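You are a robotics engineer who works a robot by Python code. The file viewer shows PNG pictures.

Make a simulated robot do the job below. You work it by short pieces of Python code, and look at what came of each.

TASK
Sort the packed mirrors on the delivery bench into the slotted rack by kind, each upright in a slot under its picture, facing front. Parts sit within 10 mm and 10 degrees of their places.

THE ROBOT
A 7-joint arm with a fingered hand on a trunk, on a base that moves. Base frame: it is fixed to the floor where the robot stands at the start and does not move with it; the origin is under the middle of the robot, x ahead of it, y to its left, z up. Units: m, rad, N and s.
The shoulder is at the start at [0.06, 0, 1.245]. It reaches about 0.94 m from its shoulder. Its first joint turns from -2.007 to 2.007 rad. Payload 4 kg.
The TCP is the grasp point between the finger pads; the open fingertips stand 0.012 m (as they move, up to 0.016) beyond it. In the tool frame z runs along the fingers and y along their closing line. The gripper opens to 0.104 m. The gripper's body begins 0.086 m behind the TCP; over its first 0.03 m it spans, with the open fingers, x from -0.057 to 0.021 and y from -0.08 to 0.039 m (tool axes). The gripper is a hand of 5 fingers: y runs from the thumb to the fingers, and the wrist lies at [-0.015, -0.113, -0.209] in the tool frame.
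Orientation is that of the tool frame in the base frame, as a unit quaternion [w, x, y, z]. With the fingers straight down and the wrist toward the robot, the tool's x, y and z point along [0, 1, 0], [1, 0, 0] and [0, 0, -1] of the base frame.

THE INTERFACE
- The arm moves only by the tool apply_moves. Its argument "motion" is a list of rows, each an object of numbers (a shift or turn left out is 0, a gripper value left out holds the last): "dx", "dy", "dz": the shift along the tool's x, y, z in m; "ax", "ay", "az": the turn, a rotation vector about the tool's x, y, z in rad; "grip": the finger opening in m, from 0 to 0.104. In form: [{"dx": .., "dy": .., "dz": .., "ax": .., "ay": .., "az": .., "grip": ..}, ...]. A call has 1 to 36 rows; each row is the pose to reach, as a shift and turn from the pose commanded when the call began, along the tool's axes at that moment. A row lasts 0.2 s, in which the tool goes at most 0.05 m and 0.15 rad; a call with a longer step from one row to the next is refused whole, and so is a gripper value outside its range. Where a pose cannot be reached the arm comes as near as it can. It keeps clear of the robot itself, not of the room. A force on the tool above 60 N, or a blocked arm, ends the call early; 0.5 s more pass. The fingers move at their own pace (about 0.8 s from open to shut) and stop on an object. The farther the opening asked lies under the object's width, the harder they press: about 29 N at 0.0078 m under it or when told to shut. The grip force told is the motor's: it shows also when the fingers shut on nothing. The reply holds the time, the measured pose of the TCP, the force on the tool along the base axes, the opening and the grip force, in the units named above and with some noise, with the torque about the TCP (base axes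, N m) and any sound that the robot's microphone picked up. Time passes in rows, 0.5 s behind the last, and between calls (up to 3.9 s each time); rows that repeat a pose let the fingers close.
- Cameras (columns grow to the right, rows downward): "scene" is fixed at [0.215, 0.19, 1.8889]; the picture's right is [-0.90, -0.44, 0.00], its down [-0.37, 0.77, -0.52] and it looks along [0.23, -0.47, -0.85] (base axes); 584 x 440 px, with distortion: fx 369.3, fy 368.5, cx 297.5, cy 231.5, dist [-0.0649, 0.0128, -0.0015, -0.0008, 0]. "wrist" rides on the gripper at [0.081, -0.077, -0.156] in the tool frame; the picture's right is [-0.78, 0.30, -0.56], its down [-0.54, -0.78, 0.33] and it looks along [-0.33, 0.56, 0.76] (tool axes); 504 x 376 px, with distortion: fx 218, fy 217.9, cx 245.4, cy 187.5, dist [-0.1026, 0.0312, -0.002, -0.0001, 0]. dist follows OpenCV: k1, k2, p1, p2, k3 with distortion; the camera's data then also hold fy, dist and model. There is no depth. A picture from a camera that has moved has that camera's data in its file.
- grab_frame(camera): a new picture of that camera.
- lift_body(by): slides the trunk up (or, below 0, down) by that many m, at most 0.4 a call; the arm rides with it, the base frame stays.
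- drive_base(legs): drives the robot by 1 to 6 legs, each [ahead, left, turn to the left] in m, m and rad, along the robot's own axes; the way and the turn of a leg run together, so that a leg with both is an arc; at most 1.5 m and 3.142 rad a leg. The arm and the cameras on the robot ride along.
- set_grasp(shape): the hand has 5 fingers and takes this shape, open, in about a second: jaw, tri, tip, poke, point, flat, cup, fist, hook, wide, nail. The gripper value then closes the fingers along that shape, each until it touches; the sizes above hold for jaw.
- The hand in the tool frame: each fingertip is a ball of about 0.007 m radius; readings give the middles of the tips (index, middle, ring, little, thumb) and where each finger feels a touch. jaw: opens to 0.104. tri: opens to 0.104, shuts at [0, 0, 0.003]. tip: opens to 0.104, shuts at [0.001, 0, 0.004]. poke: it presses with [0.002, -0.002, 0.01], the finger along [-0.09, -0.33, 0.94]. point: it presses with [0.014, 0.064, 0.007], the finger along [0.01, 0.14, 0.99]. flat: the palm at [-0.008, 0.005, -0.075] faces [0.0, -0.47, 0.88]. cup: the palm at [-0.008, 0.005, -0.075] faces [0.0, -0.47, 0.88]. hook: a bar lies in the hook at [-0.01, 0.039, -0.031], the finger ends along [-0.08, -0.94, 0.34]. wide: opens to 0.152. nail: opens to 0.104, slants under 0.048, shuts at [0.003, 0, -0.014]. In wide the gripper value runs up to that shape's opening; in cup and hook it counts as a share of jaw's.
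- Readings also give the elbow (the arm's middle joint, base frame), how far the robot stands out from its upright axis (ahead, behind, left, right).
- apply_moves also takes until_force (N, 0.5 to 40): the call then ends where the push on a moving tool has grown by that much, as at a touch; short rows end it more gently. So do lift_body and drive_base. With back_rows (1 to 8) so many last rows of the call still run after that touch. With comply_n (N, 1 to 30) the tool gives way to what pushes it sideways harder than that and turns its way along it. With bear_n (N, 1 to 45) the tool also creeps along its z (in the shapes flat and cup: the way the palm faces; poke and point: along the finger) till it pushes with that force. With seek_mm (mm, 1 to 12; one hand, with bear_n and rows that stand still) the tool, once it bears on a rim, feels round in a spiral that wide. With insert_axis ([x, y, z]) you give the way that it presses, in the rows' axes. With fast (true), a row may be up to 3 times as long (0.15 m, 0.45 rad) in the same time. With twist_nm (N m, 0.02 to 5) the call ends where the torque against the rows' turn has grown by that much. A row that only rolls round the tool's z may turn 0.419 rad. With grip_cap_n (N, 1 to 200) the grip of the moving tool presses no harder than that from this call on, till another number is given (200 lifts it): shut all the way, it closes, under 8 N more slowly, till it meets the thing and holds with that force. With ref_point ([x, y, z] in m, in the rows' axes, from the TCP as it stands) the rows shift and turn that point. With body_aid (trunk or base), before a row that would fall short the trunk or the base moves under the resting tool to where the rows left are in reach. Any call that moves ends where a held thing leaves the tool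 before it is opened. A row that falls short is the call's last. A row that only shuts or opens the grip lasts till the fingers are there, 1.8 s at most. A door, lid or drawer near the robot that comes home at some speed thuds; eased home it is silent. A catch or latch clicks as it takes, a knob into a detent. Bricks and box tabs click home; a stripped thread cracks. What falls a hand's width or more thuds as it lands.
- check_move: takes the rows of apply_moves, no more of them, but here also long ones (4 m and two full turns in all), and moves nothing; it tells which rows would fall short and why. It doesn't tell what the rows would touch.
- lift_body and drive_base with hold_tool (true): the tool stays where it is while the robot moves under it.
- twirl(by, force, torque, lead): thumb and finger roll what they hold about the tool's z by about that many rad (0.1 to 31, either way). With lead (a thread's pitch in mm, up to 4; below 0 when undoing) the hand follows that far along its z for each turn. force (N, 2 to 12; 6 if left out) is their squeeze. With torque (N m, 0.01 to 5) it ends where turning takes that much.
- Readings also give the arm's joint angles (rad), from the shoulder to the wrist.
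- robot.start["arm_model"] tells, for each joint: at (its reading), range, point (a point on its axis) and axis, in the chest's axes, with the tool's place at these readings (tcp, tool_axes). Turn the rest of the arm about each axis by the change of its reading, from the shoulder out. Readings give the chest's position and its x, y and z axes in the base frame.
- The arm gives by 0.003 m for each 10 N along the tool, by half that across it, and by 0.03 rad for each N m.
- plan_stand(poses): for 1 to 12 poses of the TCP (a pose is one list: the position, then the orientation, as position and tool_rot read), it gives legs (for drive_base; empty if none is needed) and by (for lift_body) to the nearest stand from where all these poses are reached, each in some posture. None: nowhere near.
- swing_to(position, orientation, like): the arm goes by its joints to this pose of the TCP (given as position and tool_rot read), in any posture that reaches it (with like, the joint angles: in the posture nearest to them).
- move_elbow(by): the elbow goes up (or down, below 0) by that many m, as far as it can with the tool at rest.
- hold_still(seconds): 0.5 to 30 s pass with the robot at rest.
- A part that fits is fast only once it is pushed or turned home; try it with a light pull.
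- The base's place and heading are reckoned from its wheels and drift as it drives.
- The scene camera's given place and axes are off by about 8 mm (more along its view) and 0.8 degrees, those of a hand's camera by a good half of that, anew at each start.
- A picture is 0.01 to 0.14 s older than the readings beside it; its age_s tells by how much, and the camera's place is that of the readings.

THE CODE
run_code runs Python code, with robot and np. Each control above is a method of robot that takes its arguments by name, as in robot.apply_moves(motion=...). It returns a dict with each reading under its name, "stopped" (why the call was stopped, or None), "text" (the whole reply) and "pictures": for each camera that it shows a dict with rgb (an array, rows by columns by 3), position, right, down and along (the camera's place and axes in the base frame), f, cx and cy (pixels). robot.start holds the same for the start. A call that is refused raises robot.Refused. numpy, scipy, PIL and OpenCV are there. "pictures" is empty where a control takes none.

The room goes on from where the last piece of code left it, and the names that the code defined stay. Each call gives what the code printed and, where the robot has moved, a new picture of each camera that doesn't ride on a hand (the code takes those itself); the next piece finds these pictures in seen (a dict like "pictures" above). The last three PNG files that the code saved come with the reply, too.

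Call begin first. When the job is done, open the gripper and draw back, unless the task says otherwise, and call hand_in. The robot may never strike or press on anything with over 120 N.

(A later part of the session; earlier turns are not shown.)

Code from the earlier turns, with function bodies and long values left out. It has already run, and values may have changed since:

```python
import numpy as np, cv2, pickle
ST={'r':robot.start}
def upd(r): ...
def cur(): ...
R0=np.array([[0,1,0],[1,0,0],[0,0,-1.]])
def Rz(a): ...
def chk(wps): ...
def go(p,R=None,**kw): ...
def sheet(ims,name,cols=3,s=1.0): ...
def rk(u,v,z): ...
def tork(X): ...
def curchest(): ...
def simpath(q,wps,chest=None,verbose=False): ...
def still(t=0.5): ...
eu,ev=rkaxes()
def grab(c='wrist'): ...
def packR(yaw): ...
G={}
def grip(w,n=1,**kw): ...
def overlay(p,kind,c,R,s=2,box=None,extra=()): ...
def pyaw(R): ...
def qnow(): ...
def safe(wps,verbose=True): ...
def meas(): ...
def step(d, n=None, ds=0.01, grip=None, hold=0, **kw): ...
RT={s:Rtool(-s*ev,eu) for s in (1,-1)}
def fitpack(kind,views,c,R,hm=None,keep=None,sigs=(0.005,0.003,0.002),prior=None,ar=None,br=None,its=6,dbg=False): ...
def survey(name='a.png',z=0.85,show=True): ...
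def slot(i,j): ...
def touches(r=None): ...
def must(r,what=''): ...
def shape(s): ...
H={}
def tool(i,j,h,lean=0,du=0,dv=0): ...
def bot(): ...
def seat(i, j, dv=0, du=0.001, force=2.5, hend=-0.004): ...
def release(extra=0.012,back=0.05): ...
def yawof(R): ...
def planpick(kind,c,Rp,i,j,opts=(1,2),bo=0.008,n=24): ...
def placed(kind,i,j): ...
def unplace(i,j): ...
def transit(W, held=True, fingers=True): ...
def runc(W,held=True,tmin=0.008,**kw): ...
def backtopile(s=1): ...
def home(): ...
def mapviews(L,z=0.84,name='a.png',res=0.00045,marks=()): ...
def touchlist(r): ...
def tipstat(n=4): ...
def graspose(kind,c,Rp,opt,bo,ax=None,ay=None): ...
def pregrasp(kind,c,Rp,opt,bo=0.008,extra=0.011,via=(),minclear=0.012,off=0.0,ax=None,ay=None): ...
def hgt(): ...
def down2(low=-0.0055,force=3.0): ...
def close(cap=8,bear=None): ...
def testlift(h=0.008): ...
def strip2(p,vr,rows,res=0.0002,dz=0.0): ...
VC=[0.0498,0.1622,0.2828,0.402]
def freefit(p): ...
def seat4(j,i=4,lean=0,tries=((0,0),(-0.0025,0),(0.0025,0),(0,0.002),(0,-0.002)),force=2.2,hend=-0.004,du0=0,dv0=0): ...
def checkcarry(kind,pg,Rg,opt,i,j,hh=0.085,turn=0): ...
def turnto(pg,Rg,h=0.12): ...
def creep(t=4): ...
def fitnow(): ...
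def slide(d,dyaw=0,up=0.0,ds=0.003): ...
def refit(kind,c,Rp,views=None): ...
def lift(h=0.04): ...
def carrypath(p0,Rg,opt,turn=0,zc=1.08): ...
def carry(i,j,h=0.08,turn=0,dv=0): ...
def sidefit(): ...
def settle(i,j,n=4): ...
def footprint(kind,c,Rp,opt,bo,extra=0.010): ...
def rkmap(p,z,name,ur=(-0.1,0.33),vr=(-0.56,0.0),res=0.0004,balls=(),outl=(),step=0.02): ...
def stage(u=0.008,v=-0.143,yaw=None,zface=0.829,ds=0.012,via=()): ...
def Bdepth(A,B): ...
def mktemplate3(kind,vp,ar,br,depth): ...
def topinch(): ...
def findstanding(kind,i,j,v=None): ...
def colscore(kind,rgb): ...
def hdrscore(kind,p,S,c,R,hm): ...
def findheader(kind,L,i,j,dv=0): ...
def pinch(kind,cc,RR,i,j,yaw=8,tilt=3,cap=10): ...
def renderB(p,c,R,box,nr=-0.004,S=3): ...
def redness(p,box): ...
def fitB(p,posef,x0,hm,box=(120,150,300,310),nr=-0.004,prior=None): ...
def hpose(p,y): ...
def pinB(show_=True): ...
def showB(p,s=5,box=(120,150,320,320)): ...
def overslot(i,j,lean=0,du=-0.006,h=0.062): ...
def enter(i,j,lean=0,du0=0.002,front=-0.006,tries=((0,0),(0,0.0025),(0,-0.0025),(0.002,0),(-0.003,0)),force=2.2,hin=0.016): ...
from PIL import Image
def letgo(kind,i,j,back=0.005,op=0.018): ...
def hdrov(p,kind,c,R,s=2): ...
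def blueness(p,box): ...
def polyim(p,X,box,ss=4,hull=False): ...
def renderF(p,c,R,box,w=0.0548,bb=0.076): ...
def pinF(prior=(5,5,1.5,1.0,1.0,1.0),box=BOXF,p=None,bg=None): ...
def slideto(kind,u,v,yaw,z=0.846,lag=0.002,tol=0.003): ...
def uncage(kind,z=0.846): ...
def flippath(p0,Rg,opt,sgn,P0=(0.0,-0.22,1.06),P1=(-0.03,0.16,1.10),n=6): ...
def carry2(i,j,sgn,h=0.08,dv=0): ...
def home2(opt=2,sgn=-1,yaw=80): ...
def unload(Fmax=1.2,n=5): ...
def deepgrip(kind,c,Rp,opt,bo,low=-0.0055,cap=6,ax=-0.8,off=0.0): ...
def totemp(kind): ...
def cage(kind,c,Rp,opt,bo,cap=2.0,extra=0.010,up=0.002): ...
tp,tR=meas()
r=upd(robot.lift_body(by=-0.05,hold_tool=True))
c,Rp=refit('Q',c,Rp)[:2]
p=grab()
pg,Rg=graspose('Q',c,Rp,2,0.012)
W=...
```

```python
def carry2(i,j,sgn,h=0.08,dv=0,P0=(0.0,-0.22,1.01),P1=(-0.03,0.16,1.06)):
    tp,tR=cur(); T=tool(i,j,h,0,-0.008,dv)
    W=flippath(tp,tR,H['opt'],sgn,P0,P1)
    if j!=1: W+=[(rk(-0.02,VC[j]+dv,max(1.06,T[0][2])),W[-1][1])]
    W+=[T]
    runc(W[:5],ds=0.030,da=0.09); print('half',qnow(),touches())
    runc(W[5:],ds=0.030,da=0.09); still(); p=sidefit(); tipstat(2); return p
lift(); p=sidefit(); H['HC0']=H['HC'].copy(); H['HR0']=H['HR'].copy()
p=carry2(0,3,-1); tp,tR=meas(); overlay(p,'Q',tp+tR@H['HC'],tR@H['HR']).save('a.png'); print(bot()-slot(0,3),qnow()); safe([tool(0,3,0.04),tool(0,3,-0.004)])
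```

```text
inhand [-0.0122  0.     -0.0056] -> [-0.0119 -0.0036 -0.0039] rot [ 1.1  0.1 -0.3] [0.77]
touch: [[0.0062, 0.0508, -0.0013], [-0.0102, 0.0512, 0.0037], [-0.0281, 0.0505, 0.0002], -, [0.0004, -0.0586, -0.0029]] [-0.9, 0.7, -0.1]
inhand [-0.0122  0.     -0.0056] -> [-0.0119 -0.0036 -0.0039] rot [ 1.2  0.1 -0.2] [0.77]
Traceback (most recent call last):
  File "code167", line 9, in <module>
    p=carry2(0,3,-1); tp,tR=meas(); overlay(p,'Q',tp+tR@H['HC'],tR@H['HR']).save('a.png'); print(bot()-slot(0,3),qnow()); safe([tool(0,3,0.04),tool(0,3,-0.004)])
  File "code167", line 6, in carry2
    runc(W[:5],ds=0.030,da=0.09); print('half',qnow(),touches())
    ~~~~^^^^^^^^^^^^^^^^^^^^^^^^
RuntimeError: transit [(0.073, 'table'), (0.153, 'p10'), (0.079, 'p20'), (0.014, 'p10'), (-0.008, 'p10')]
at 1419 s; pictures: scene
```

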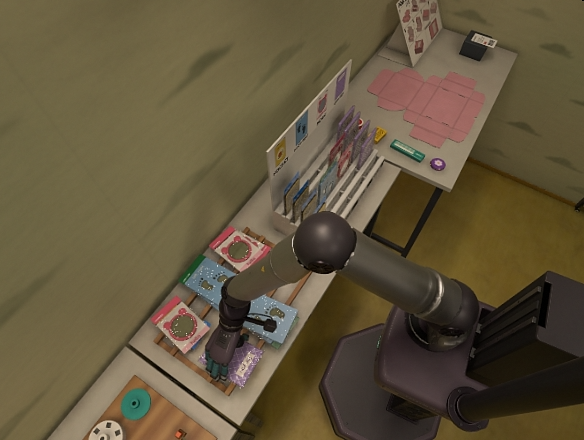

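```python
tp,tR=cur()
for P0,P1 in [((0.0,-0.26,1.06),(-0.03,0.10,1.10)),((-0.02,-0.28,1.04),(-0.05,0.08,1.08)),((0.0,-0.22,1.06),(-0.03,0.16,1.10)),((-0.03,-0.24,1.04),(-0.06,0.16,1.08))]:
    W=flippath(tp,tR,2,-1,P0,P1)+[(rk(-0.035,0.2,P1[2]),RT[-1]),(rk(-0.02,VC[3],1.06),RT[-1])]
    q,o=simpath(qnow(),W); print(P0,P1,[round(a[0],2) for a in o],min(a[1] for a in o),min(transit(W,True))); print(chk(W[:7])['text'].split('\n')[0][:300])
```

```text
(0.0, -0.26, 1.06) (-0.03, 0.1, 1.1) [0.74, 0.56, 0.63, 0.44, 0.24, 0.12, 0.11, 0.13, 0.17, 0.42] (0.107, 'p10', 2) (0.032, 'p10')
every row is in reach
(-0.02, -0.28, 1.04) (-0.05, 0.08, 1.08) [0.74, 0.6, 0.59, 0.47, 0.22, 0.07, 0.04, 0.06, 0.13, 0.44] (0.107, 'p10', 2) (0.033, 'p10')
every row is in reach
(0.0, -0.22, 1.06) (-0.03, 0.16, 1.1) [0.74, 0.53, 0.59, 0.37, 0.2, 0.13, 0.13, 0.24, 0.29, 0.42] (0.107, 'p10', 2) (0.021, 'p10')
every row is in reach
(-0.03, -0.24, 1.04) (-0.06, 0.16, 1.08) [0.74, 0.57, 0.61, 0.37, 0.16, 0.07, 0.06, 0.15, 0.29, 0.44] (0.107, 'p10', 2) (0.031, 'p10')
every row is in reach
at 1419 s; pictures: scene
```

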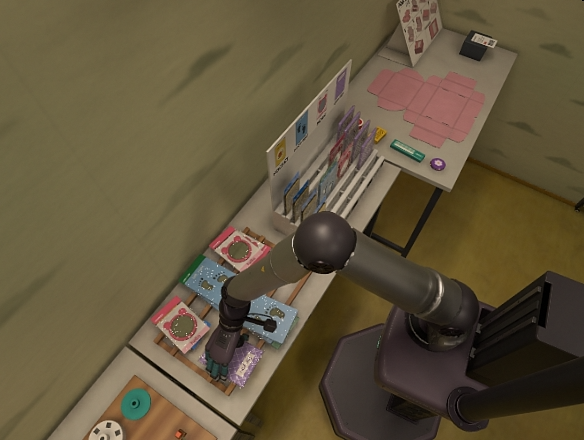

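```python
p=carry2(0,3,-1,P0=(0.0,-0.24,1.06),P1=(-0.03,0.15,1.105)); tp,tR=meas(); overlay(p,'Q',tp+tR@H['HC'],tR@H['HR']).save('a.png'); print(bot()-slot(0,3),qnow()); safe([tool(0,3,0.04),tool(0,3,-0.004)])
```

```text
half [ 0.794  0.745 -0.243  2.112 -1.468 -1.761  0.852] touch: [[0.0065, 0.0511, 0.0022], [-0.0107, 0.0499, 0.0047], -, -, [-0.0006, -0.0598, -0.0021]]
inhand [-0.0119 -0.0036 -0.0039] -> [-0.013  -0.0036 -0.0033] rot [-7.9  0.2  0.1] [0.73]
  tips: i ctr 4.2 touch 2.6 (dy -5.9); m ctr 4.4 touch 4.5 (dy -6.4); t ctr -0.8 touch -1.9 (dy 5.2) F [ 0.4 -0.7 -0.5] gap 0.1062
[-0.0143 -0.0008  0.0764] [ 1.36   1.248  0.101  1.511 -0.611 -1.22   1.73 ]
  q [ 1.37  1.43  0.15  1.37 -0.6  -1.34  1.74] m 0.59 e 0.000 jump 0.09 (0.054, 'w0', 2) elb [-0.29  0.19  1.22]
  q [ 1.36  1.55  0.14  1.26 -0.61 -1.35  1.75] m 0.59 e 0.000 jump 0.06 (0.021, 'table', 3) elb [-0.28  0.19  1.17]
  check: every row is in reach
at 1434 s; pictures: scene, a.png
```

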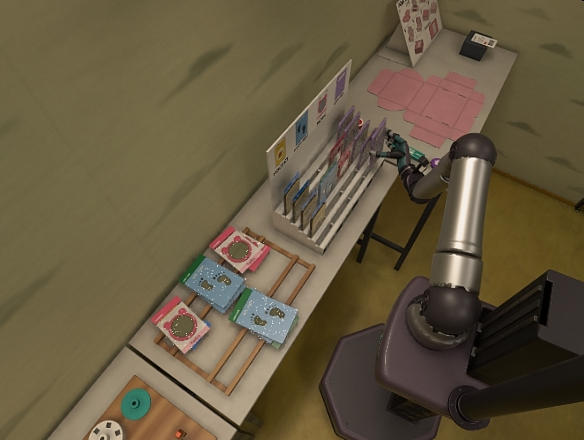

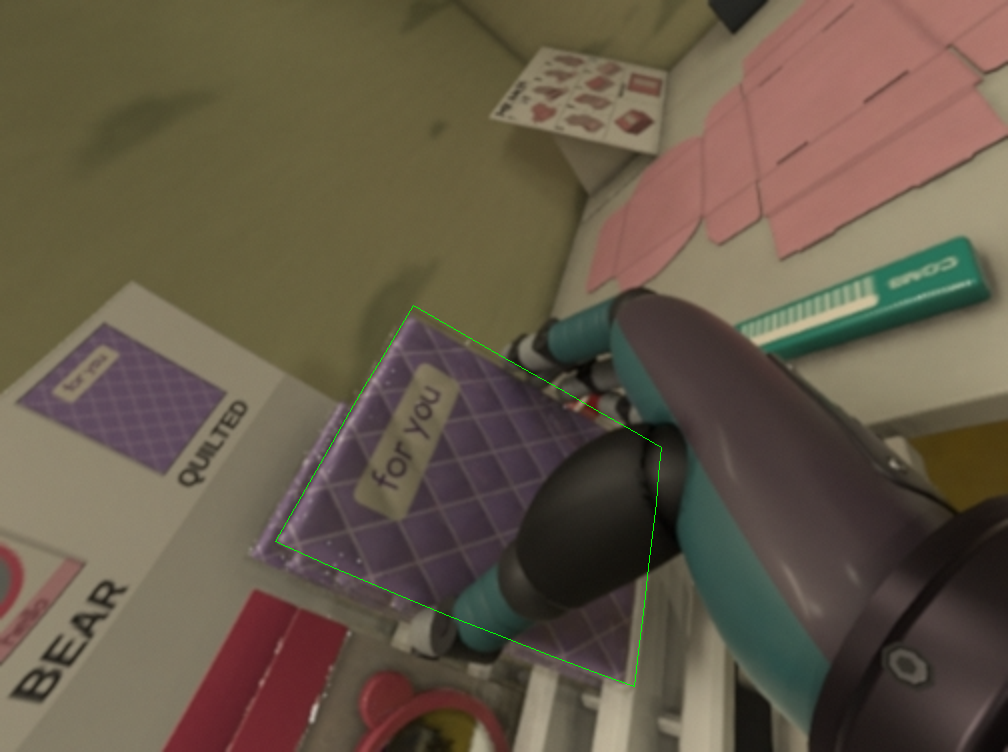

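```python
H['HC0']=H['HC'].copy(); H['HR0']=H['HR'].copy(); p=sidefit()
must(go(*tool(0,3,0.07,0,-0.007),ds=0.006,da=0.04)); still(); H['HC0']=H['HC'].copy(); H['HR0']=H['HR'].copy(); p=sidefit(); tipstat(2)
safe([tool(0,3,0.04),tool(0,3,-0.004)])
tp,tR=meas(); overlay(p,'Q',tp+tR@H['HC'],tR@H['HR']).save('a.png')
```

```text
inhand [-0.013  -0.0036 -0.0033] -> [-0.0132 -0.0032 -0.0032] rot [-1.1  0.  -0. ] [0.73]
inhand [-0.0132 -0.0032 -0.0032] -> [-0.0136 -0.0033 -0.0027] rot [0.8 0.  0.3] [0.76]
  tips: i ctr 4.2 touch 3.1 (dy -5.8); m ctr 4.4 touch 4.2 (dy -6.3); r ctr 1.3 touch -0.5 (dy -7.3); t ctr -2.8 touch -2.4 (dy 6.1) F [ 0.8  0.7 -1.1] gap 0.1073
  q [ 1.37  1.43  0.15  1.37 -0.6  -1.34  1.75] m 0.58 e 0.000 jump 0.04 (0.054, 'w0', 2) elb [-0.29  0.19  1.22]
  q [ 1.36  1.55  0.14  1.26 -0.61 -1.36  1.75] m 0.59 e 0.000 jump 0.06 (0.021, 'table', 3) elb [-0.28  0.19  1.17]
  check: every row is in reach
at 1437 s; pictures: scene, a.png
```

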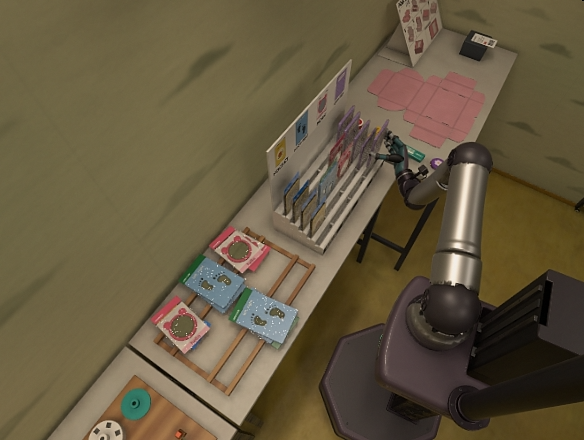

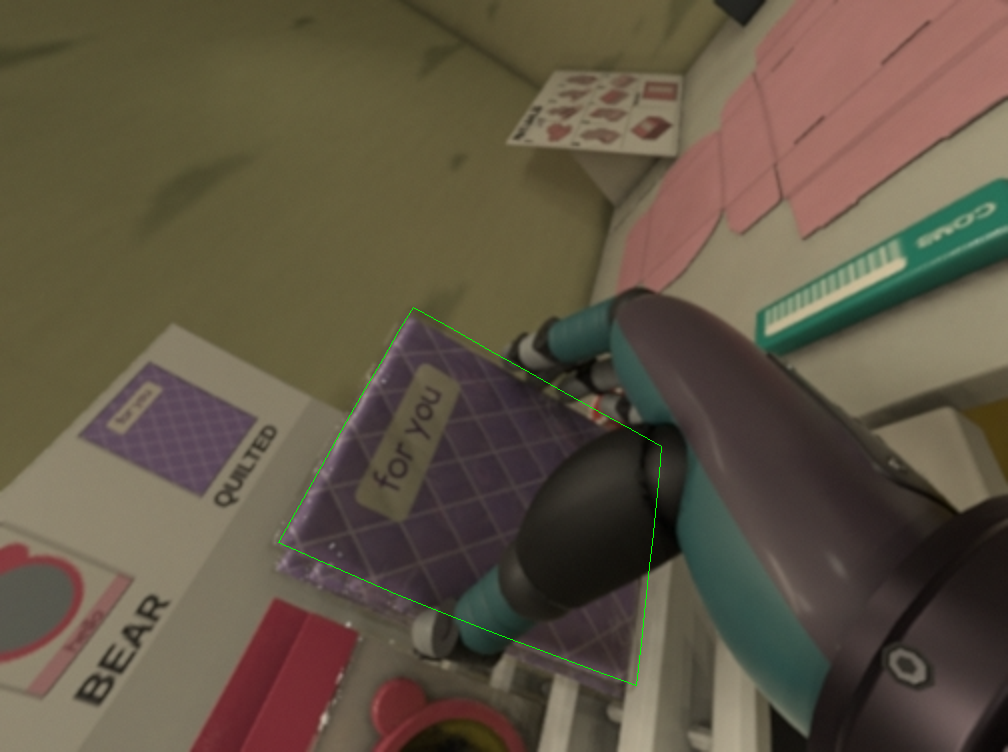

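```python
h=seat(0,3); print(h); p=grab(); tp,tR=meas(); overlay(p,'Q',tp+tR@H['HC'],tR@H['HR']).save('a.png')
if h<0.005:
    r=step(eu*0.002,ds=0.001,until_force=1.5); release(); placed('Q',0,3); p=grab(); Image.fromarray(p['rgb']).resize((1008,752)).save('b.png')
```

```text
at mouth [ 0.0003 -0.      0.0394]
seat [ 0.0006 -0.0008  0.0016] stopped [-0.42, 1.25, 1.5] touch: [[0.0058, 0.0513, 0.0028], [-0.0096, 0.0513, 0.0032], [-0.0273, 0.0506, 0.0], [-0.0468, 0.0455, -0.0266], [0.0005, -0.0577, -0.0018]]
0.001617130785355525
open 0.1216 touch: [-, -, -, [-0.0476, 0.0604, -0.0264], -]
at 1458 s; pictures: scene, a.png, b.png
```

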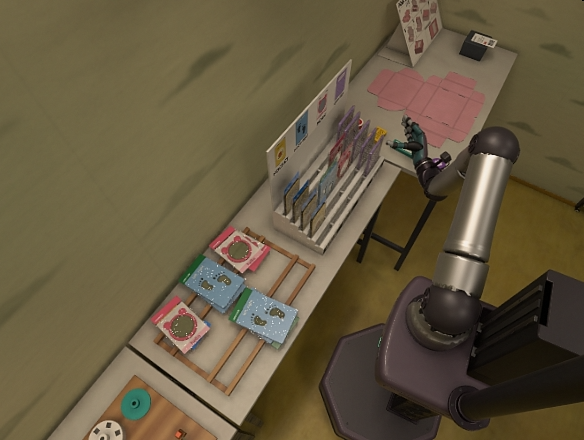

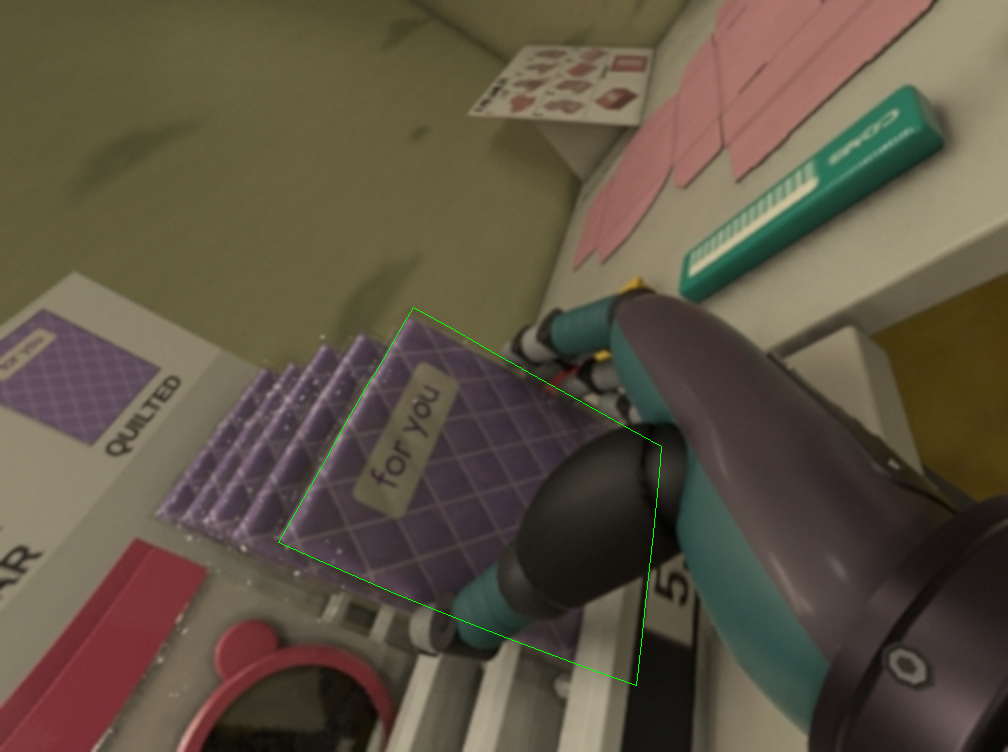

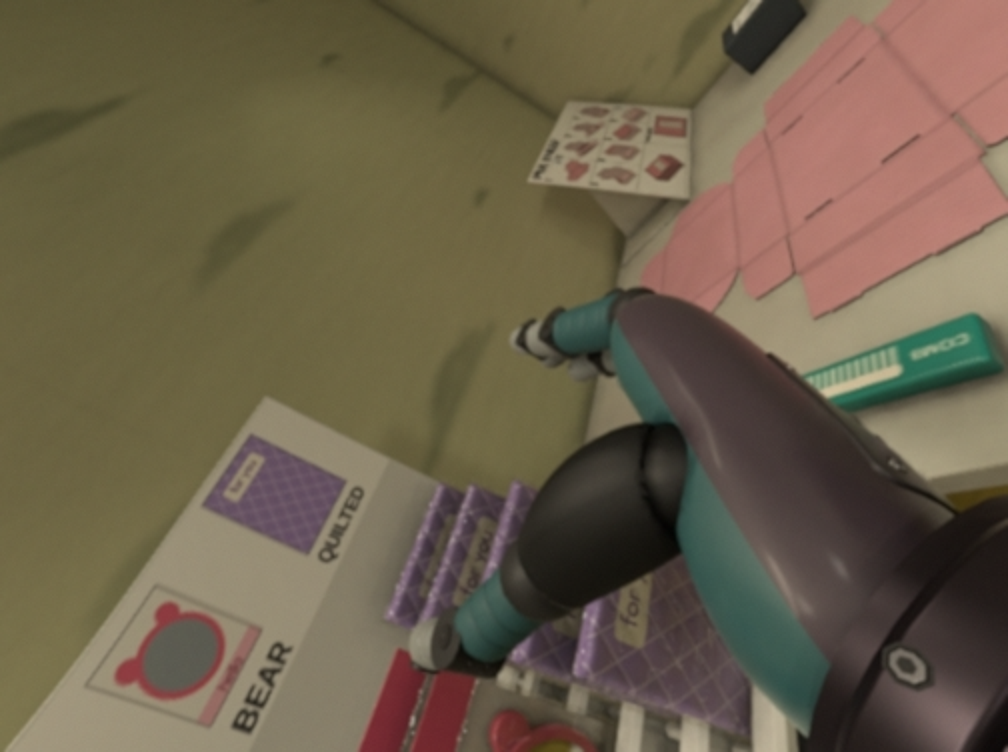

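```python
runc([(rk(-0.04,0.36,1.09),RT[-1])],held=False)
r=upd(robot.lift_body(by=0.07,hold_tool=True)); print(r['stopped'],curchest()[0])
W=flippath(rk(0,-0.22,1.0),Rz(80)@R0,2,-1,(0.0,-0.24,1.06),(-0.03,0.15,1.105))[1:][::-1]
runc(W[:4],held=False); runc(W[4:],held=False); print(qnow())
V=survey()
r=fitpack('F',V,*G['F2a'],prior=[.004,.004,.0005,.002,.002,.05]); print('F2a',tork(r[0]),pyaw(r[1]),r[2]); G['F2a']=(np.r_[r[0][:2],0.8375],packR(pyaw(r[1])))
r=fitpack('B',V,*G['B3'],prior=[.004,.004,.0005,.002,.002,.05]); print('B3',tork(r[0]),pyaw(r[1]),r[2]); G['B3']=(np.r_[r[0][:2],0.8375],packR(pyaw(r[1])))
r=fitpack('F',V[1:],*G['F3a'],prior=[.004,.004,.0005,.002,.002,.05]); print('F3a',tork(r[0]),pyaw(r[1]),r[2]); G['F3a']=(np.r_[r[0][:2],0.8375],packR(pyaw(r[1])))
r=fitpack('B',V[1:],rk(0.2084,-0.1532,0.8375),packR(-15),prior=[.004,.004,.0005,.002,.002,.05]); print('B4',tork(r[0]),pyaw(r[1]),r[2]); G['B4']=(np.r_[r[0][:2],0.8375],packR(pyaw(r[1])))
OL=[('F',*G['F2a']),('B',*G['B3']),('F',*G['F3a']),('B',*G['B4'])]
BL=sum([footprint(k,c_,R_,1,-0.005 if k=='F' else 0) for k,c_,R_ in OL],[])
rkmap(V[1],0.832,'a.png',res=0.0005,balls=BL,outl=OL); rkmap(V[2],0.832,'b.png',res=0.0005,balls=BL,outl=OL)
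```

```text
None [-0.0143 -0.178   1.2342]
[ 0.087  0.517 -0.065  1.936 -2.225 -0.911  0.937]
q [-0.719  1.023 -0.649  1.178 -2.506 -1.065  1.873]
F2a [ 0.0065 -0.282   0.8363] 0.8847668910655428 [0.8  0.72 0.74]
B3 [ 0.1996 -0.4417  0.8372] -14.988144676245222 [0.66 0.72 0.77]
F3a [ 0.2077 -0.2773  0.8369] -5.0403011266319595 [0.83 0.82]
B4 [ 0.2095 -0.1488  0.837 ] -14.307051789603541 [0.74 0.58]
at 1476 s; pictures: scene, a.png, b.png
```

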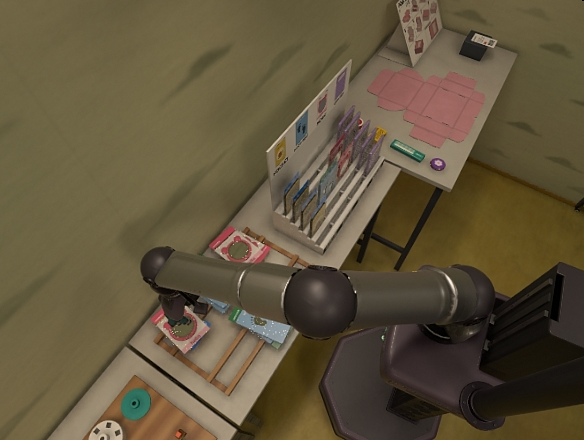

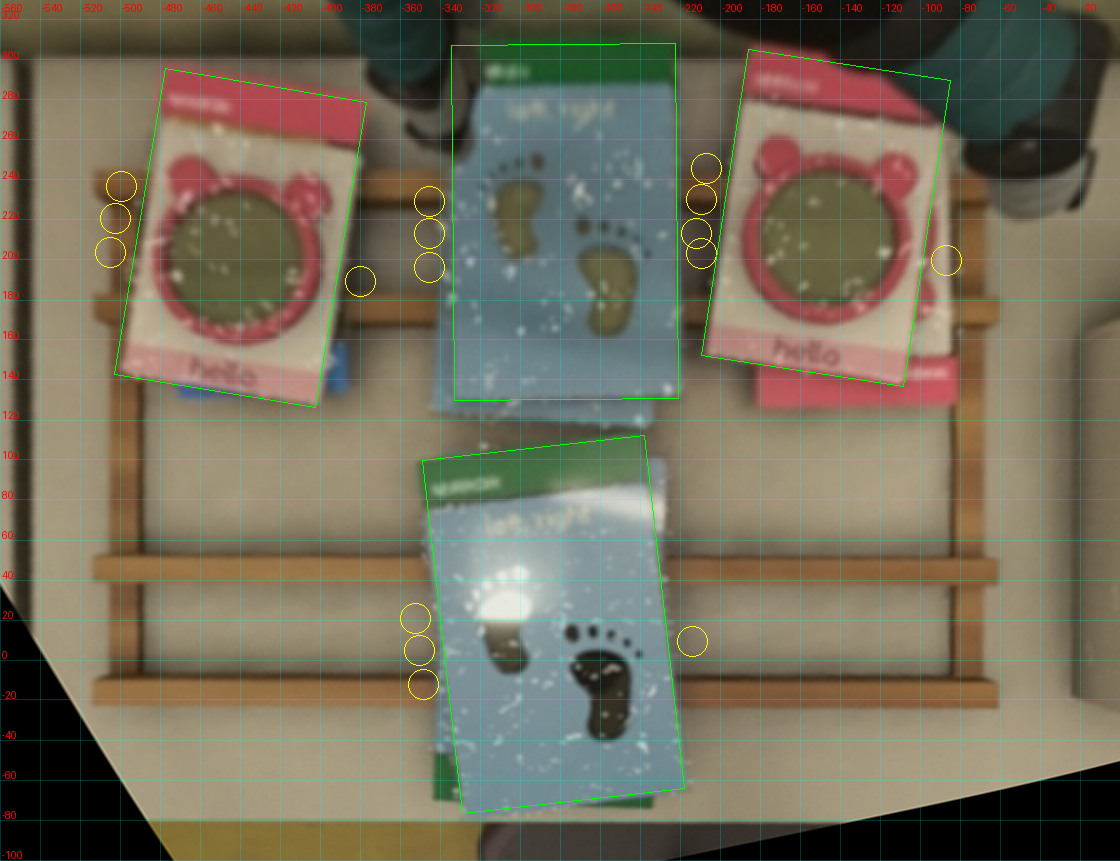

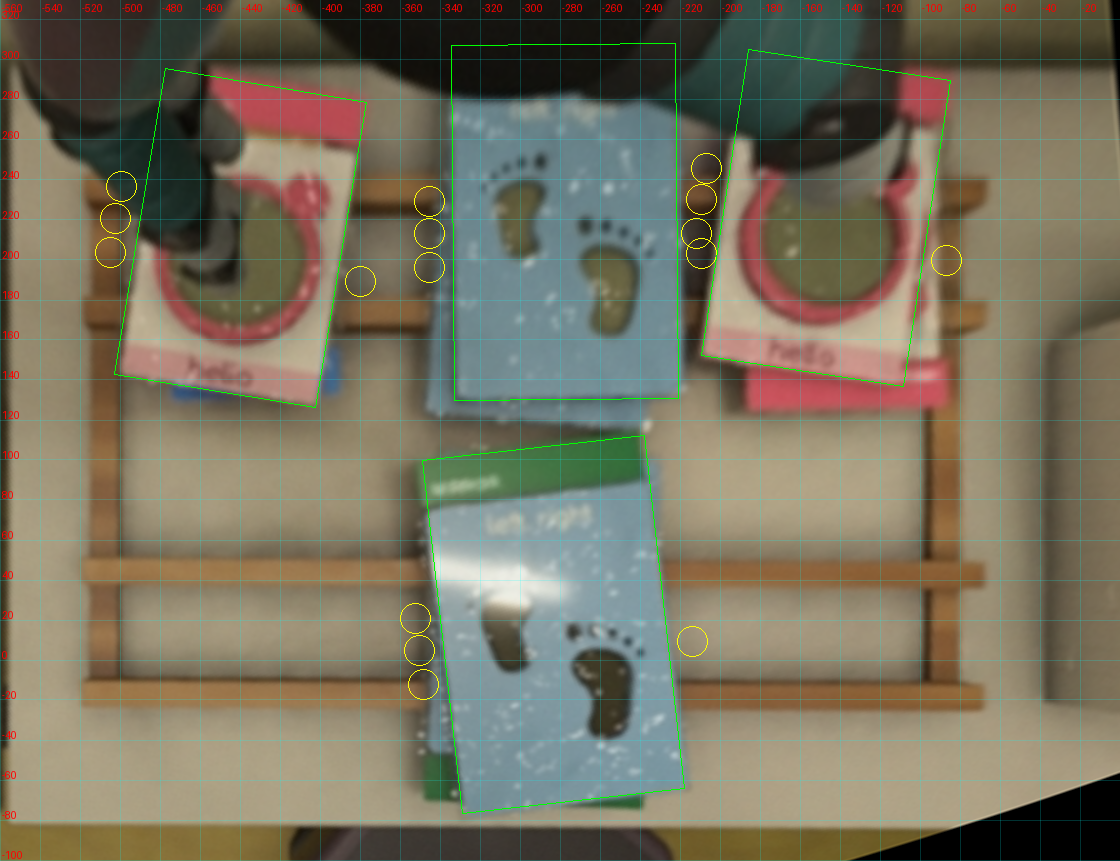

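```python
c,Rp=G['F2a']; pg,Rg=graspose('F',c,Rp,1,-0.003); turnto(pg,Rg)
c,Rp=refit('F',c,Rp)[:2]; print(tork(c),pyaw(Rp))
cage('F',c,Rp,1,-0.003)
p=slideto('F',0.0065,-0.2915,-6,z=0.8375,tol=0.002)
c,Rp,p=uncage('F',z=0.8375)
rkmap(p,0.829,'a.png',ur=(-0.1,0.13),vr=(-0.40,-0.18),res=0.0003,balls=footprint('F',c,Rp,1,-0.003),outl=[('F',c,Rp)])
```

```text
q [-0.168  0.859 -0.258  1.796 -2.009 -0.993  0.668]
refit [-0.0007 -0.0011 -0.    ] 1.5 [0.79]
[ 0.0058 -0.2809  0.8375] 1.5278818978260806
  q [-0.17  0.91 -0.25  1.78 -2.   -0.97  0.65] m 0.86 e 0.000 jump 0.05 (0.156, 'board', 18) elb [-0.12 -0.21  1.45]
  q [-0.12  1.17 -0.18  1.66 -1.89 -0.87  0.49] m 0.89 e 0.000 jump 0.07 (0.095, 'table', 2) elb [-0.07 -0.21  1.37]
gap 0.1216
down: h -0.0033 free no touch [0.3, 0.9, -0.1]
h -0.0012 [-0.28, 0.04, -0.01]
  tips: i ctr 1.0 touch 1.1 (dy -5.7); m ctr 2.2 touch 2.2 (dy -6.1); r ctr -1.0 touch -0.6 (dy -5.7); t ctr 0.3 touch 0.3 (dy 7.3) F [ 0.2 -0.2  0.3] gap 0.1128
pack [ 0.0061 -0.2794  0.8374] 0.1 [0.73] to go [0.0016 0.012  0.    ] -6.1
slide None [0.2, -0.4, 0.6]
  tips: i ctr -0.1 touch 0.2 (dy -5.5); m ctr 2.2 touch 1.9 (dy -6.6); r ctr -1.6 touch -0.8 (dy -6.4); t ctr -1.3 touch -0.9 (dy 6.7) F [ 0.4 -0.5  0.7] gap 0.1122
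pack [ 0.0071 -0.2934  0.8374] -5.6 [0.73] to go [-0.0008 -0.0018  0.    ] -0.4
slide None [0.3, 1.0, -0.5]
  tips: i ctr -0.1 touch 1.1 (dy -5.6); m ctr 2.2 touch 1.8 (dy -6.3); r ctr -2.6 touch -0.8 (dy -6.5); t ctr -0.1 touch 0.1 (dy 6.8) F [ 0.2 -0.2 -0.1] gap 0.1120
pack [ 0.0066 -0.2909  0.8375] -5.9 [0.73] to go [0.     0.0006 0.    ] -0.1
lies at [ 0.0054 -0.2902  0.8372] -6.259740039241835 [0.72]
at 1496 s; pictures: scene, a.png
```

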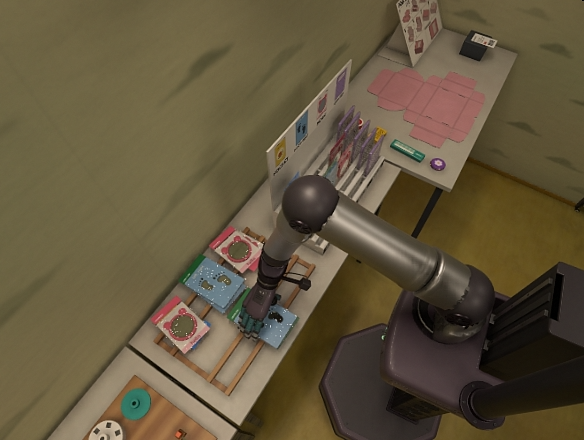

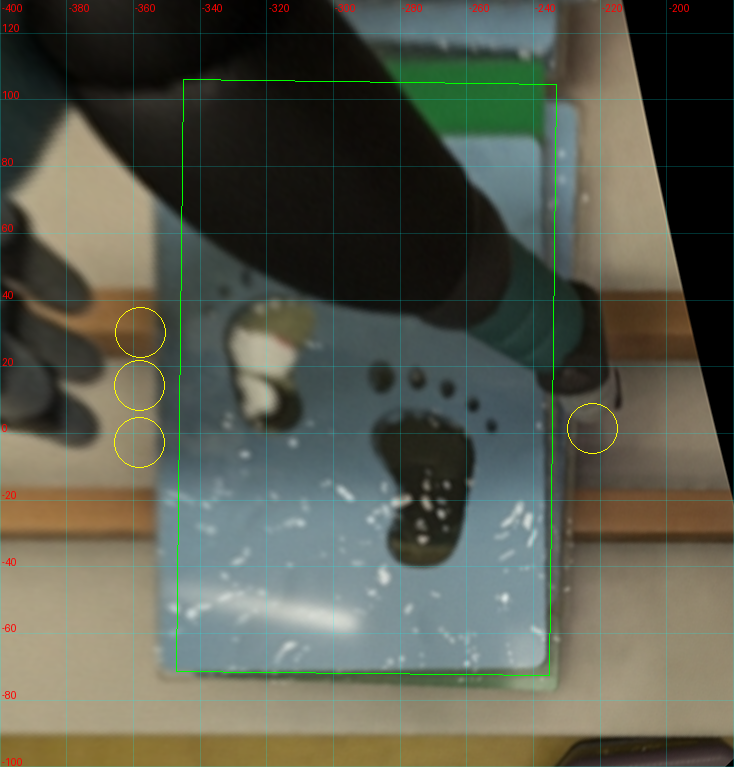

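```python
pg,Rg=graspose('F',c,Rp,1,-0.004); checkcarry('F',pg,Rg,1,0,1,hh=0.073)
deepgrip('F',c,Rp,1,-0.004,low=-0.005,ax=0.3,cap=5.5)
```

```text
carry: every row is in reach margin 0.25 clear []
  q [-0.16  0.88 -0.22  1.83 -1.91 -0.88  0.69] m 0.82 e 0.000 jump 0.08 (0.135, 'table', 2) elb [-0.13 -0.21  1.46]
  q [-0.11  1.15 -0.15  1.71 -1.78 -0.8   0.51] m 0.84 e 0.000 jump 0.07 (0.095, 'table', 2) elb [-0.08 -0.21  1.38]
gap 0.1223
down: h -0.0043 free no touch [-0.1, -0.1, -0.1]
closed h -0.0034 5.4 [0.63, -0.19, 2.14] None
  tips: i ctr 1.5 touch -2.3 (dy -7.0); m ctr 2.9 touch 2.9 (dy -7.0); r ctr -0.1 touch -1.0 (dy -4.7); t ctr -1.0 touch -0.7 (dy 6.1) F [-0.2  0.1  1.9] gap 0.1118
  tips: i ctr 1.5 touch -1.9 (dy -7.2); m ctr 2.9 touch 2.9 (dy -7.2); r ctr 0.2 touch -0.8 (dy -4.9); t ctr -1.1 touch -0.1 (dy 5.2) F [-0.  -0.1 -0.8] gap 0.1118
  tips: i ctr 2.0 touch -2.3 (dy -5.8); m ctr 2.9 touch 2.9 (dy -7.5); r ctr 0.3 touch -0.6 (dy -5.0); t ctr -1.2 touch -0.5 (dy 4.6) F [-0.1  0.4 -0.9] gap 0.1105
at 1514 s; pictures: scene, a.png
```

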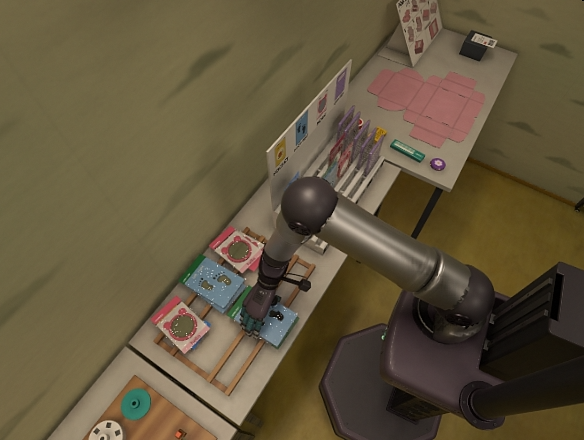

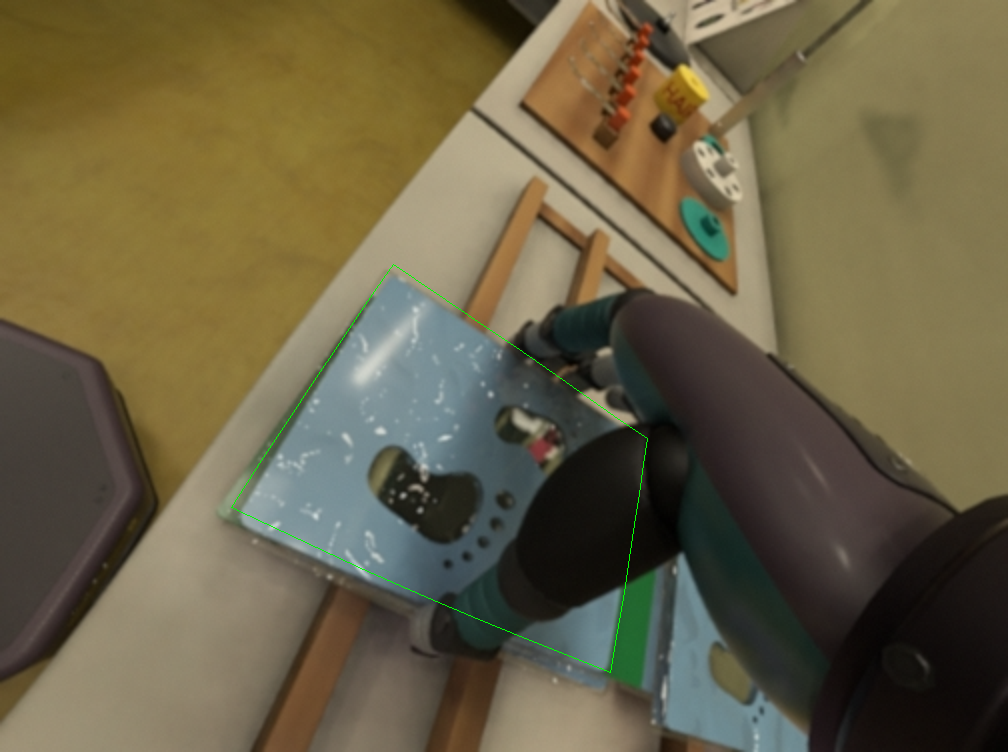

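```python
H['HC0']=H['HC'].copy(); H['HR0']=H['HR'].copy(); p=sidefit()
c,Rp=stage(u=0.0075,v=-0.428)[:2]; print(tork(c),pyaw(Rp)); p=grab()
rkmap(p,0.821,'b.png',ur=(-0.1,0.13),vr=(-0.54,-0.31),res=0.0003,balls=footprint('F',c,Rp,1,-0.004),outl=[('F',c,Rp)])
```

```text
inhand [-0.0021  0.     -0.0036] -> [-0.0024 -0.0038 -0.003 ] rot [-0.9  0.2 -0.1] [0.76]
set down at face z 0.8281 False touch: [[0.0058, 0.0538, -0.0017], [-0.0103, 0.0541, 0.0032], [-0.027, 0.0534, -0.002], -, [0.0011, -0.0587, -0.0004]]
refit [-0.0016  0.0003 -0.0001] -6.4 [0.71]
[ 0.0059 -0.4282  0.829 ] -6.380326517373419
at 1527 s; pictures: scene, b.png
```

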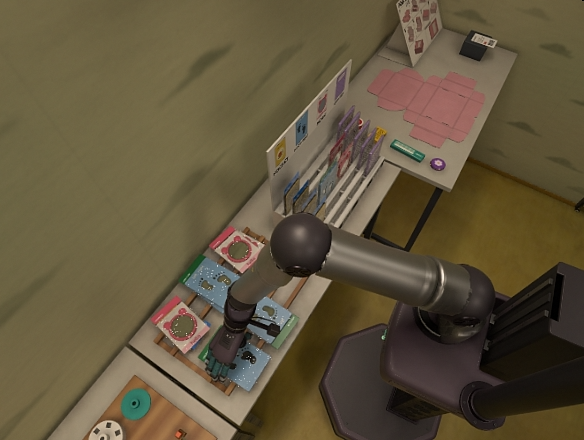

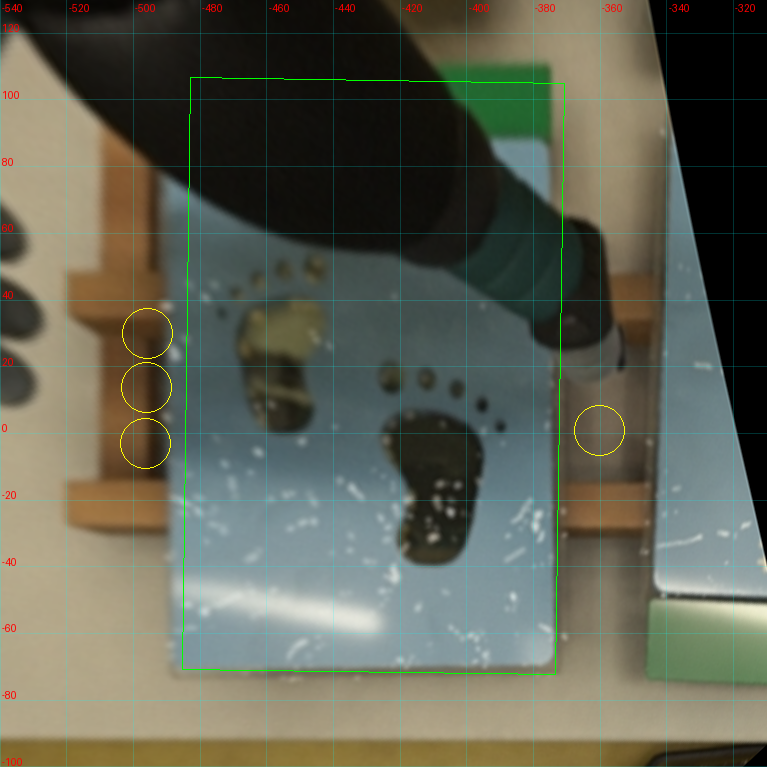

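```python
deepgrip('F',c,Rp,1,-0.0062,low=-0.0065)
```

```text
q [-0.38  0.93 -0.12  1.72 -1.8  -0.73  0.87] m 0.93 e 0.000 jump 0.06 (0.14, 'table', 2) elb [-0.14 -0.27  1.44]
  q [-0.33  1.19 -0.05  1.6  -1.67 -0.67  0.67] m 0.96 e 0.000 jump 0.07 (0.086, 'table', 2) elb [-0.09 -0.28  1.36]
gap 0.1211
down: h -0.0045 free no touch [-0.3, -0.1, 0.4]
closed h -0.0045 5.7 [0.04, -0.33, 3.3] None
  tips: i ctr 2.4 touch -0.9 (dy -5.9); m ctr 2.8 touch 3.1 (dy -5.7); r ctr -0.1 touch -2.0 (dy -6.2); t ctr -0.5 touch -2.8 (dy 7.3) F [0.3 0.4 3.3] gap 0.1119
  tips: i ctr 2.5 touch 1.2 (dy -5.8); m ctr 3.0 touch 2.9 (dy -4.7); r ctr -0.1 touch -0.8 (dy -6.2); t ctr -0.5 touch -2.2 (dy 6.1) F [-0.1  0.3 -1.2] gap 0.1110
  tips: i ctr 1.8 touch 2.1 (dy -5.9); m ctr 2.9 touch 2.5 (dy -5.2); r ctr 0.3 touch -1.0 (dy -5.7); t ctr -0.5 touch -1.3 (dy 6.1) F [-0.2  0.3 -1.2] gap 0.1109
at 1546 s; pictures: scene, a.png
```

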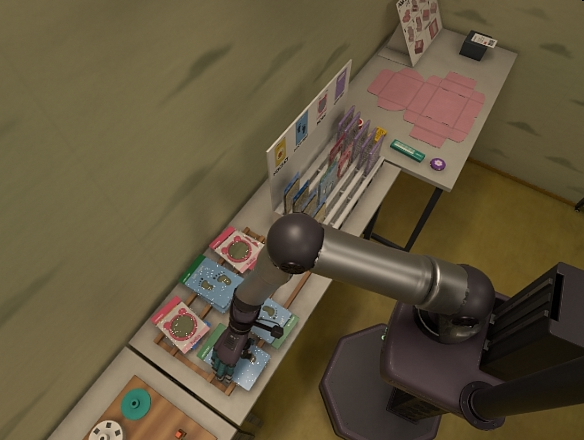

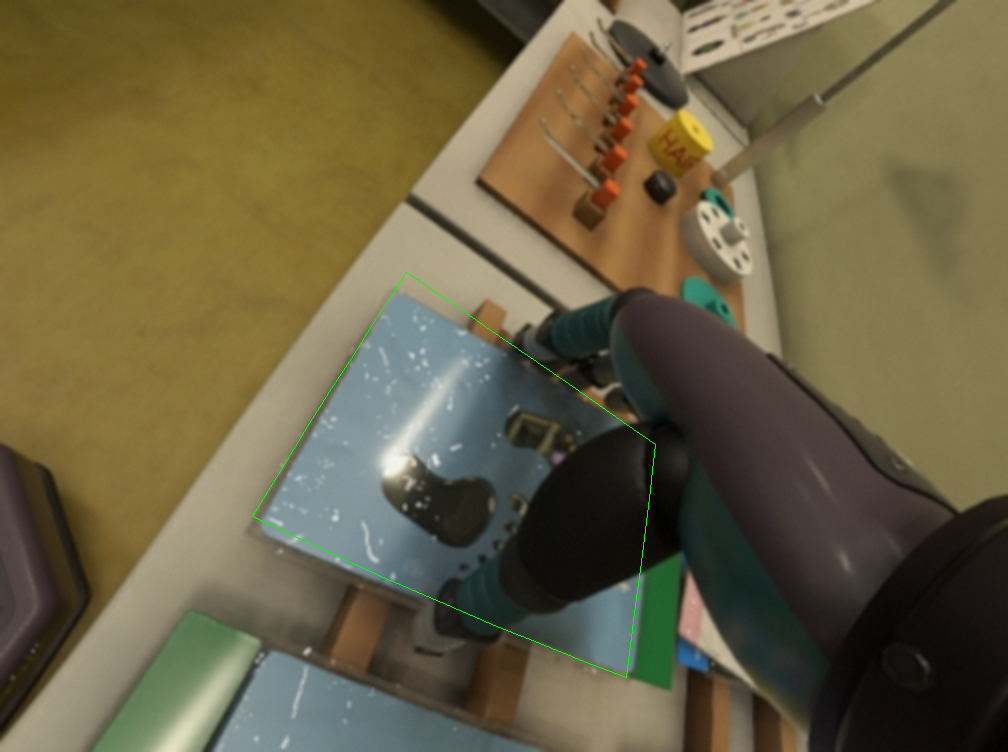

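```python
H['HC0']=H['HC'].copy(); H['HR0']=H['HR'].copy(); p=sidefit(); print(hgt())
tp,tR=meas(); overlay(p,'F',tp+tR@H['HC'],tR@H['HR']).save('a.png')
```

```text
inhand [-0.0086  0.     -0.005 ] -> [-0.0087 -0.0027 -0.0037] rot [ 3.1 -0.1  0.9] [0.77]
0.0057239970889686465
at 1546 s; pictures: a.png
```

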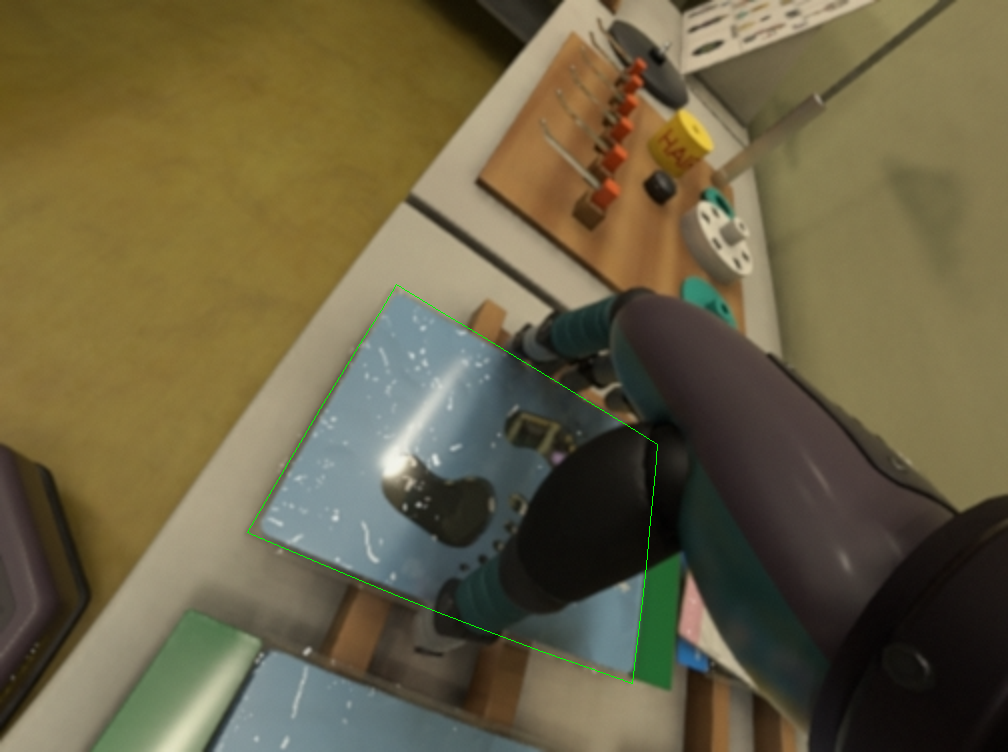

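```python
def toh(h,force=2.3):
    for k in range(3):
        e=h-hgt()
        if abs(e)<0.0005: break
        r=step([0,0,e],ds=0.0015,until_force=force); r2=still(0.5)
        if r2['mean force'][2]>1.2: print('touch',touches(r2),r2['mean force']); break
    print('h',round(hgt(),4))
step([0,0,-0.0095],ds=0.002,until_force=2.0); print(hgt()); grip(0.121); still(0.5)
p=grab(); c,Rp,q=fitpack('F',[p],H['c'],H['Rp'],prior=[.004,.004,.0003,.002,.002,.05]); print(tork(c),pyaw(Rp),q); H['c']=np.r_[c[:2],0.829]; H['Rp']=packR(pyaw(Rp))
toh(-0.0075); close(6); testlift(0.012)
H['HC0']=H['HC'].copy(); H['HR0']=H['HR'].copy(); p=sidefit(); tp,tR=meas(); overlay(p,'F',tp+tR@H['HC'],tR@H['HR']).save('a.png')
```

```text
-0.00218647692989693
[ 0.0062 -0.4264  0.8287] -7.333497082733972 [0.75]
h -0.0078
closed h -0.0067 6.3 [-0.27, -0.6, 2.54] None
  tips: i ctr 2.5 touch -3.0 (dy -7.6); m ctr 4.0 touch 3.7 (dy -5.3); r ctr -0.1 touch -0.9 (dy -5.1); t ctr -1.5 touch -5.9 (dy 6.0) F [-0.5 -0.4  2. ] gap 0.1116
  tips: i ctr 2.5 touch -3.1 (dy -7.7); m ctr 4.0 touch 4.0 (dy -5.6); r ctr -0.1 touch 0.0 (dy -3.8); t ctr -1.9 touch -4.9 (dy 6.0) F [-0.1 -0.4 -1.6] gap 0.1116
  tips: i ctr 2.0 touch -3.0 (dy -6.4); m ctr 4.1 touch 3.8 (dy -5.8); r ctr -0.1 touch 0.0 (dy -5.0); t ctr -2.6 touch -5.3 (dy 6.1) F [-0.5 -0.2 -0.6] gap 0.1108
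inhand [-0.0067  0.     -0.0072] -> [-0.008  -0.0043 -0.0067] rot [-1.4 -0.3  0.4] [0.77]
at 1560 s; pictures: scene, a.png
```

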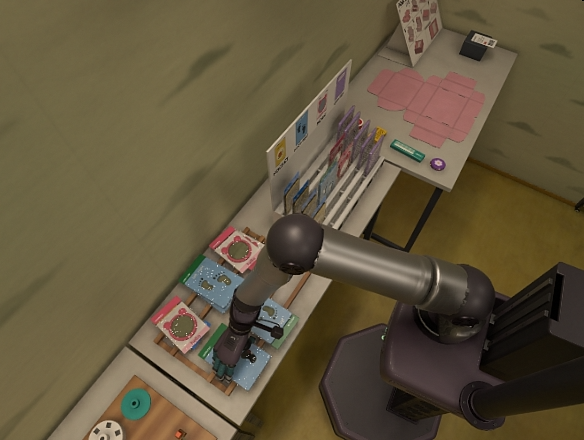

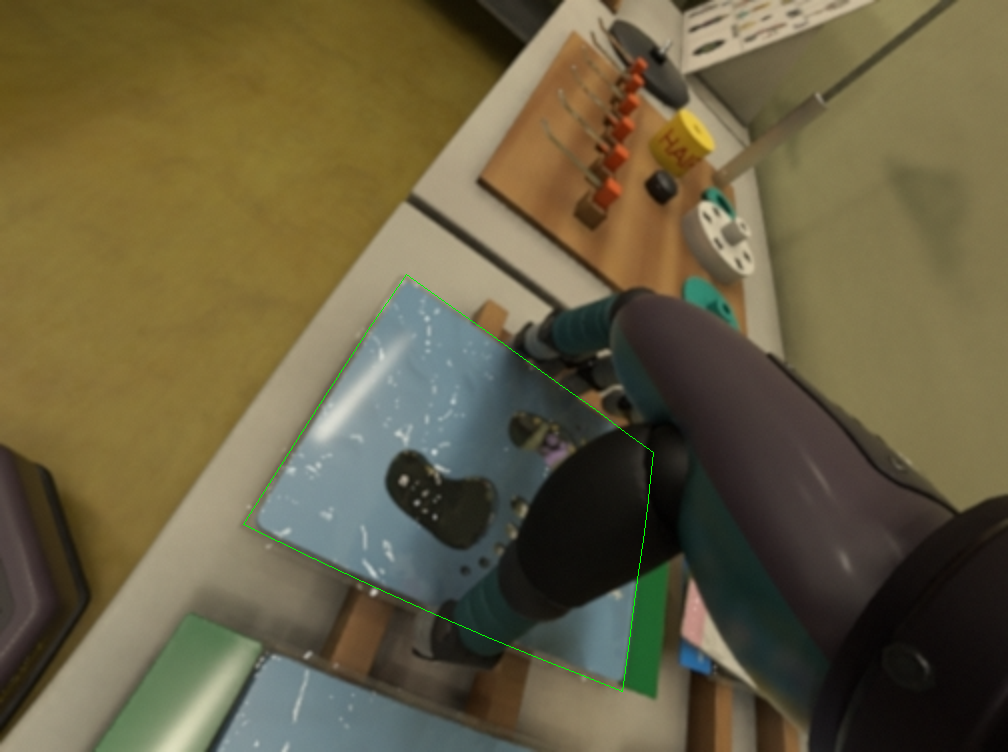

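```python
def deepgrip(kind,c,Rp,opt,bo,low=-0.007,cap=6,ax=-0.8,off=0.0):
    pregrasp(kind,c,Rp,opt,bo,extra=0.010,ax=ax,ay=3 if kind!='Y' else None,off=off); down2(low=low+0.0015,force=2.3); toh(low)
    close(cap); testlift(0.012)
    H['HC0']=H['HC'].copy(); H['HR0']=H['HR'].copy(); p=sidefit(); tp,tR=meas(); overlay(p,kind,tp+tR@H['HC'],tR@H['HR']).save('a.png')
def totemp(kind):
    h=seat(0,1); 
    if h>0.006: raise RuntimeError('not seated')
    H['vtemp']=bot()[1]; release(back=0.04); placed(kind,0,1)
    topinch(); cc,RR,L=findstanding(kind,0,1,H['vtemp']); cc,RR=findheader(kind,L,0,1,H['vtemp']-VC[1]); ST['L']=L
    sheet([hdrov(p,kind,cc,RR) for p in L],'a.png',cols=2,s=0.9); return cc,RR
lift(); p=carry(0,1); tp,tR=meas(); overlay(p,'F',tp+tR@H['HC'],tR@H['HR']).save('a.png'); print(bot()-slot(0,1))
```

```text
inhand [-0.008  -0.0043 -0.0067] -> [-0.0077 -0.0048 -0.0065] rot [-0.5 -0.1 -0.3] [0.78]
touch: [[0.0066, 0.0545, -0.003], [-0.0112, 0.0528, 0.0034], [-0.027, 0.053, -0.0001], -, [0.0007, -0.0596, -0.0055]] [0.3, 0.2, -1.3]
inhand [-0.008  -0.0043 -0.0067] -> [-0.0084 -0.0046 -0.0063] rot [ 1.5 -0.4  0.1] [0.72]
  tips: i ctr 2.0 touch -0.9 (dy -6.0); m ctr 4.1 touch 3.8 (dy -6.1); r ctr 0.0 touch 0.1 (dy -5.1); t ctr -1.9 touch -4.9 (dy 6.2) F [-0.1  0.6 -0.6] gap 0.1104
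[-0.0052  0.0013  0.08  ]
at 1572 s; pictures: scene, a.png
```

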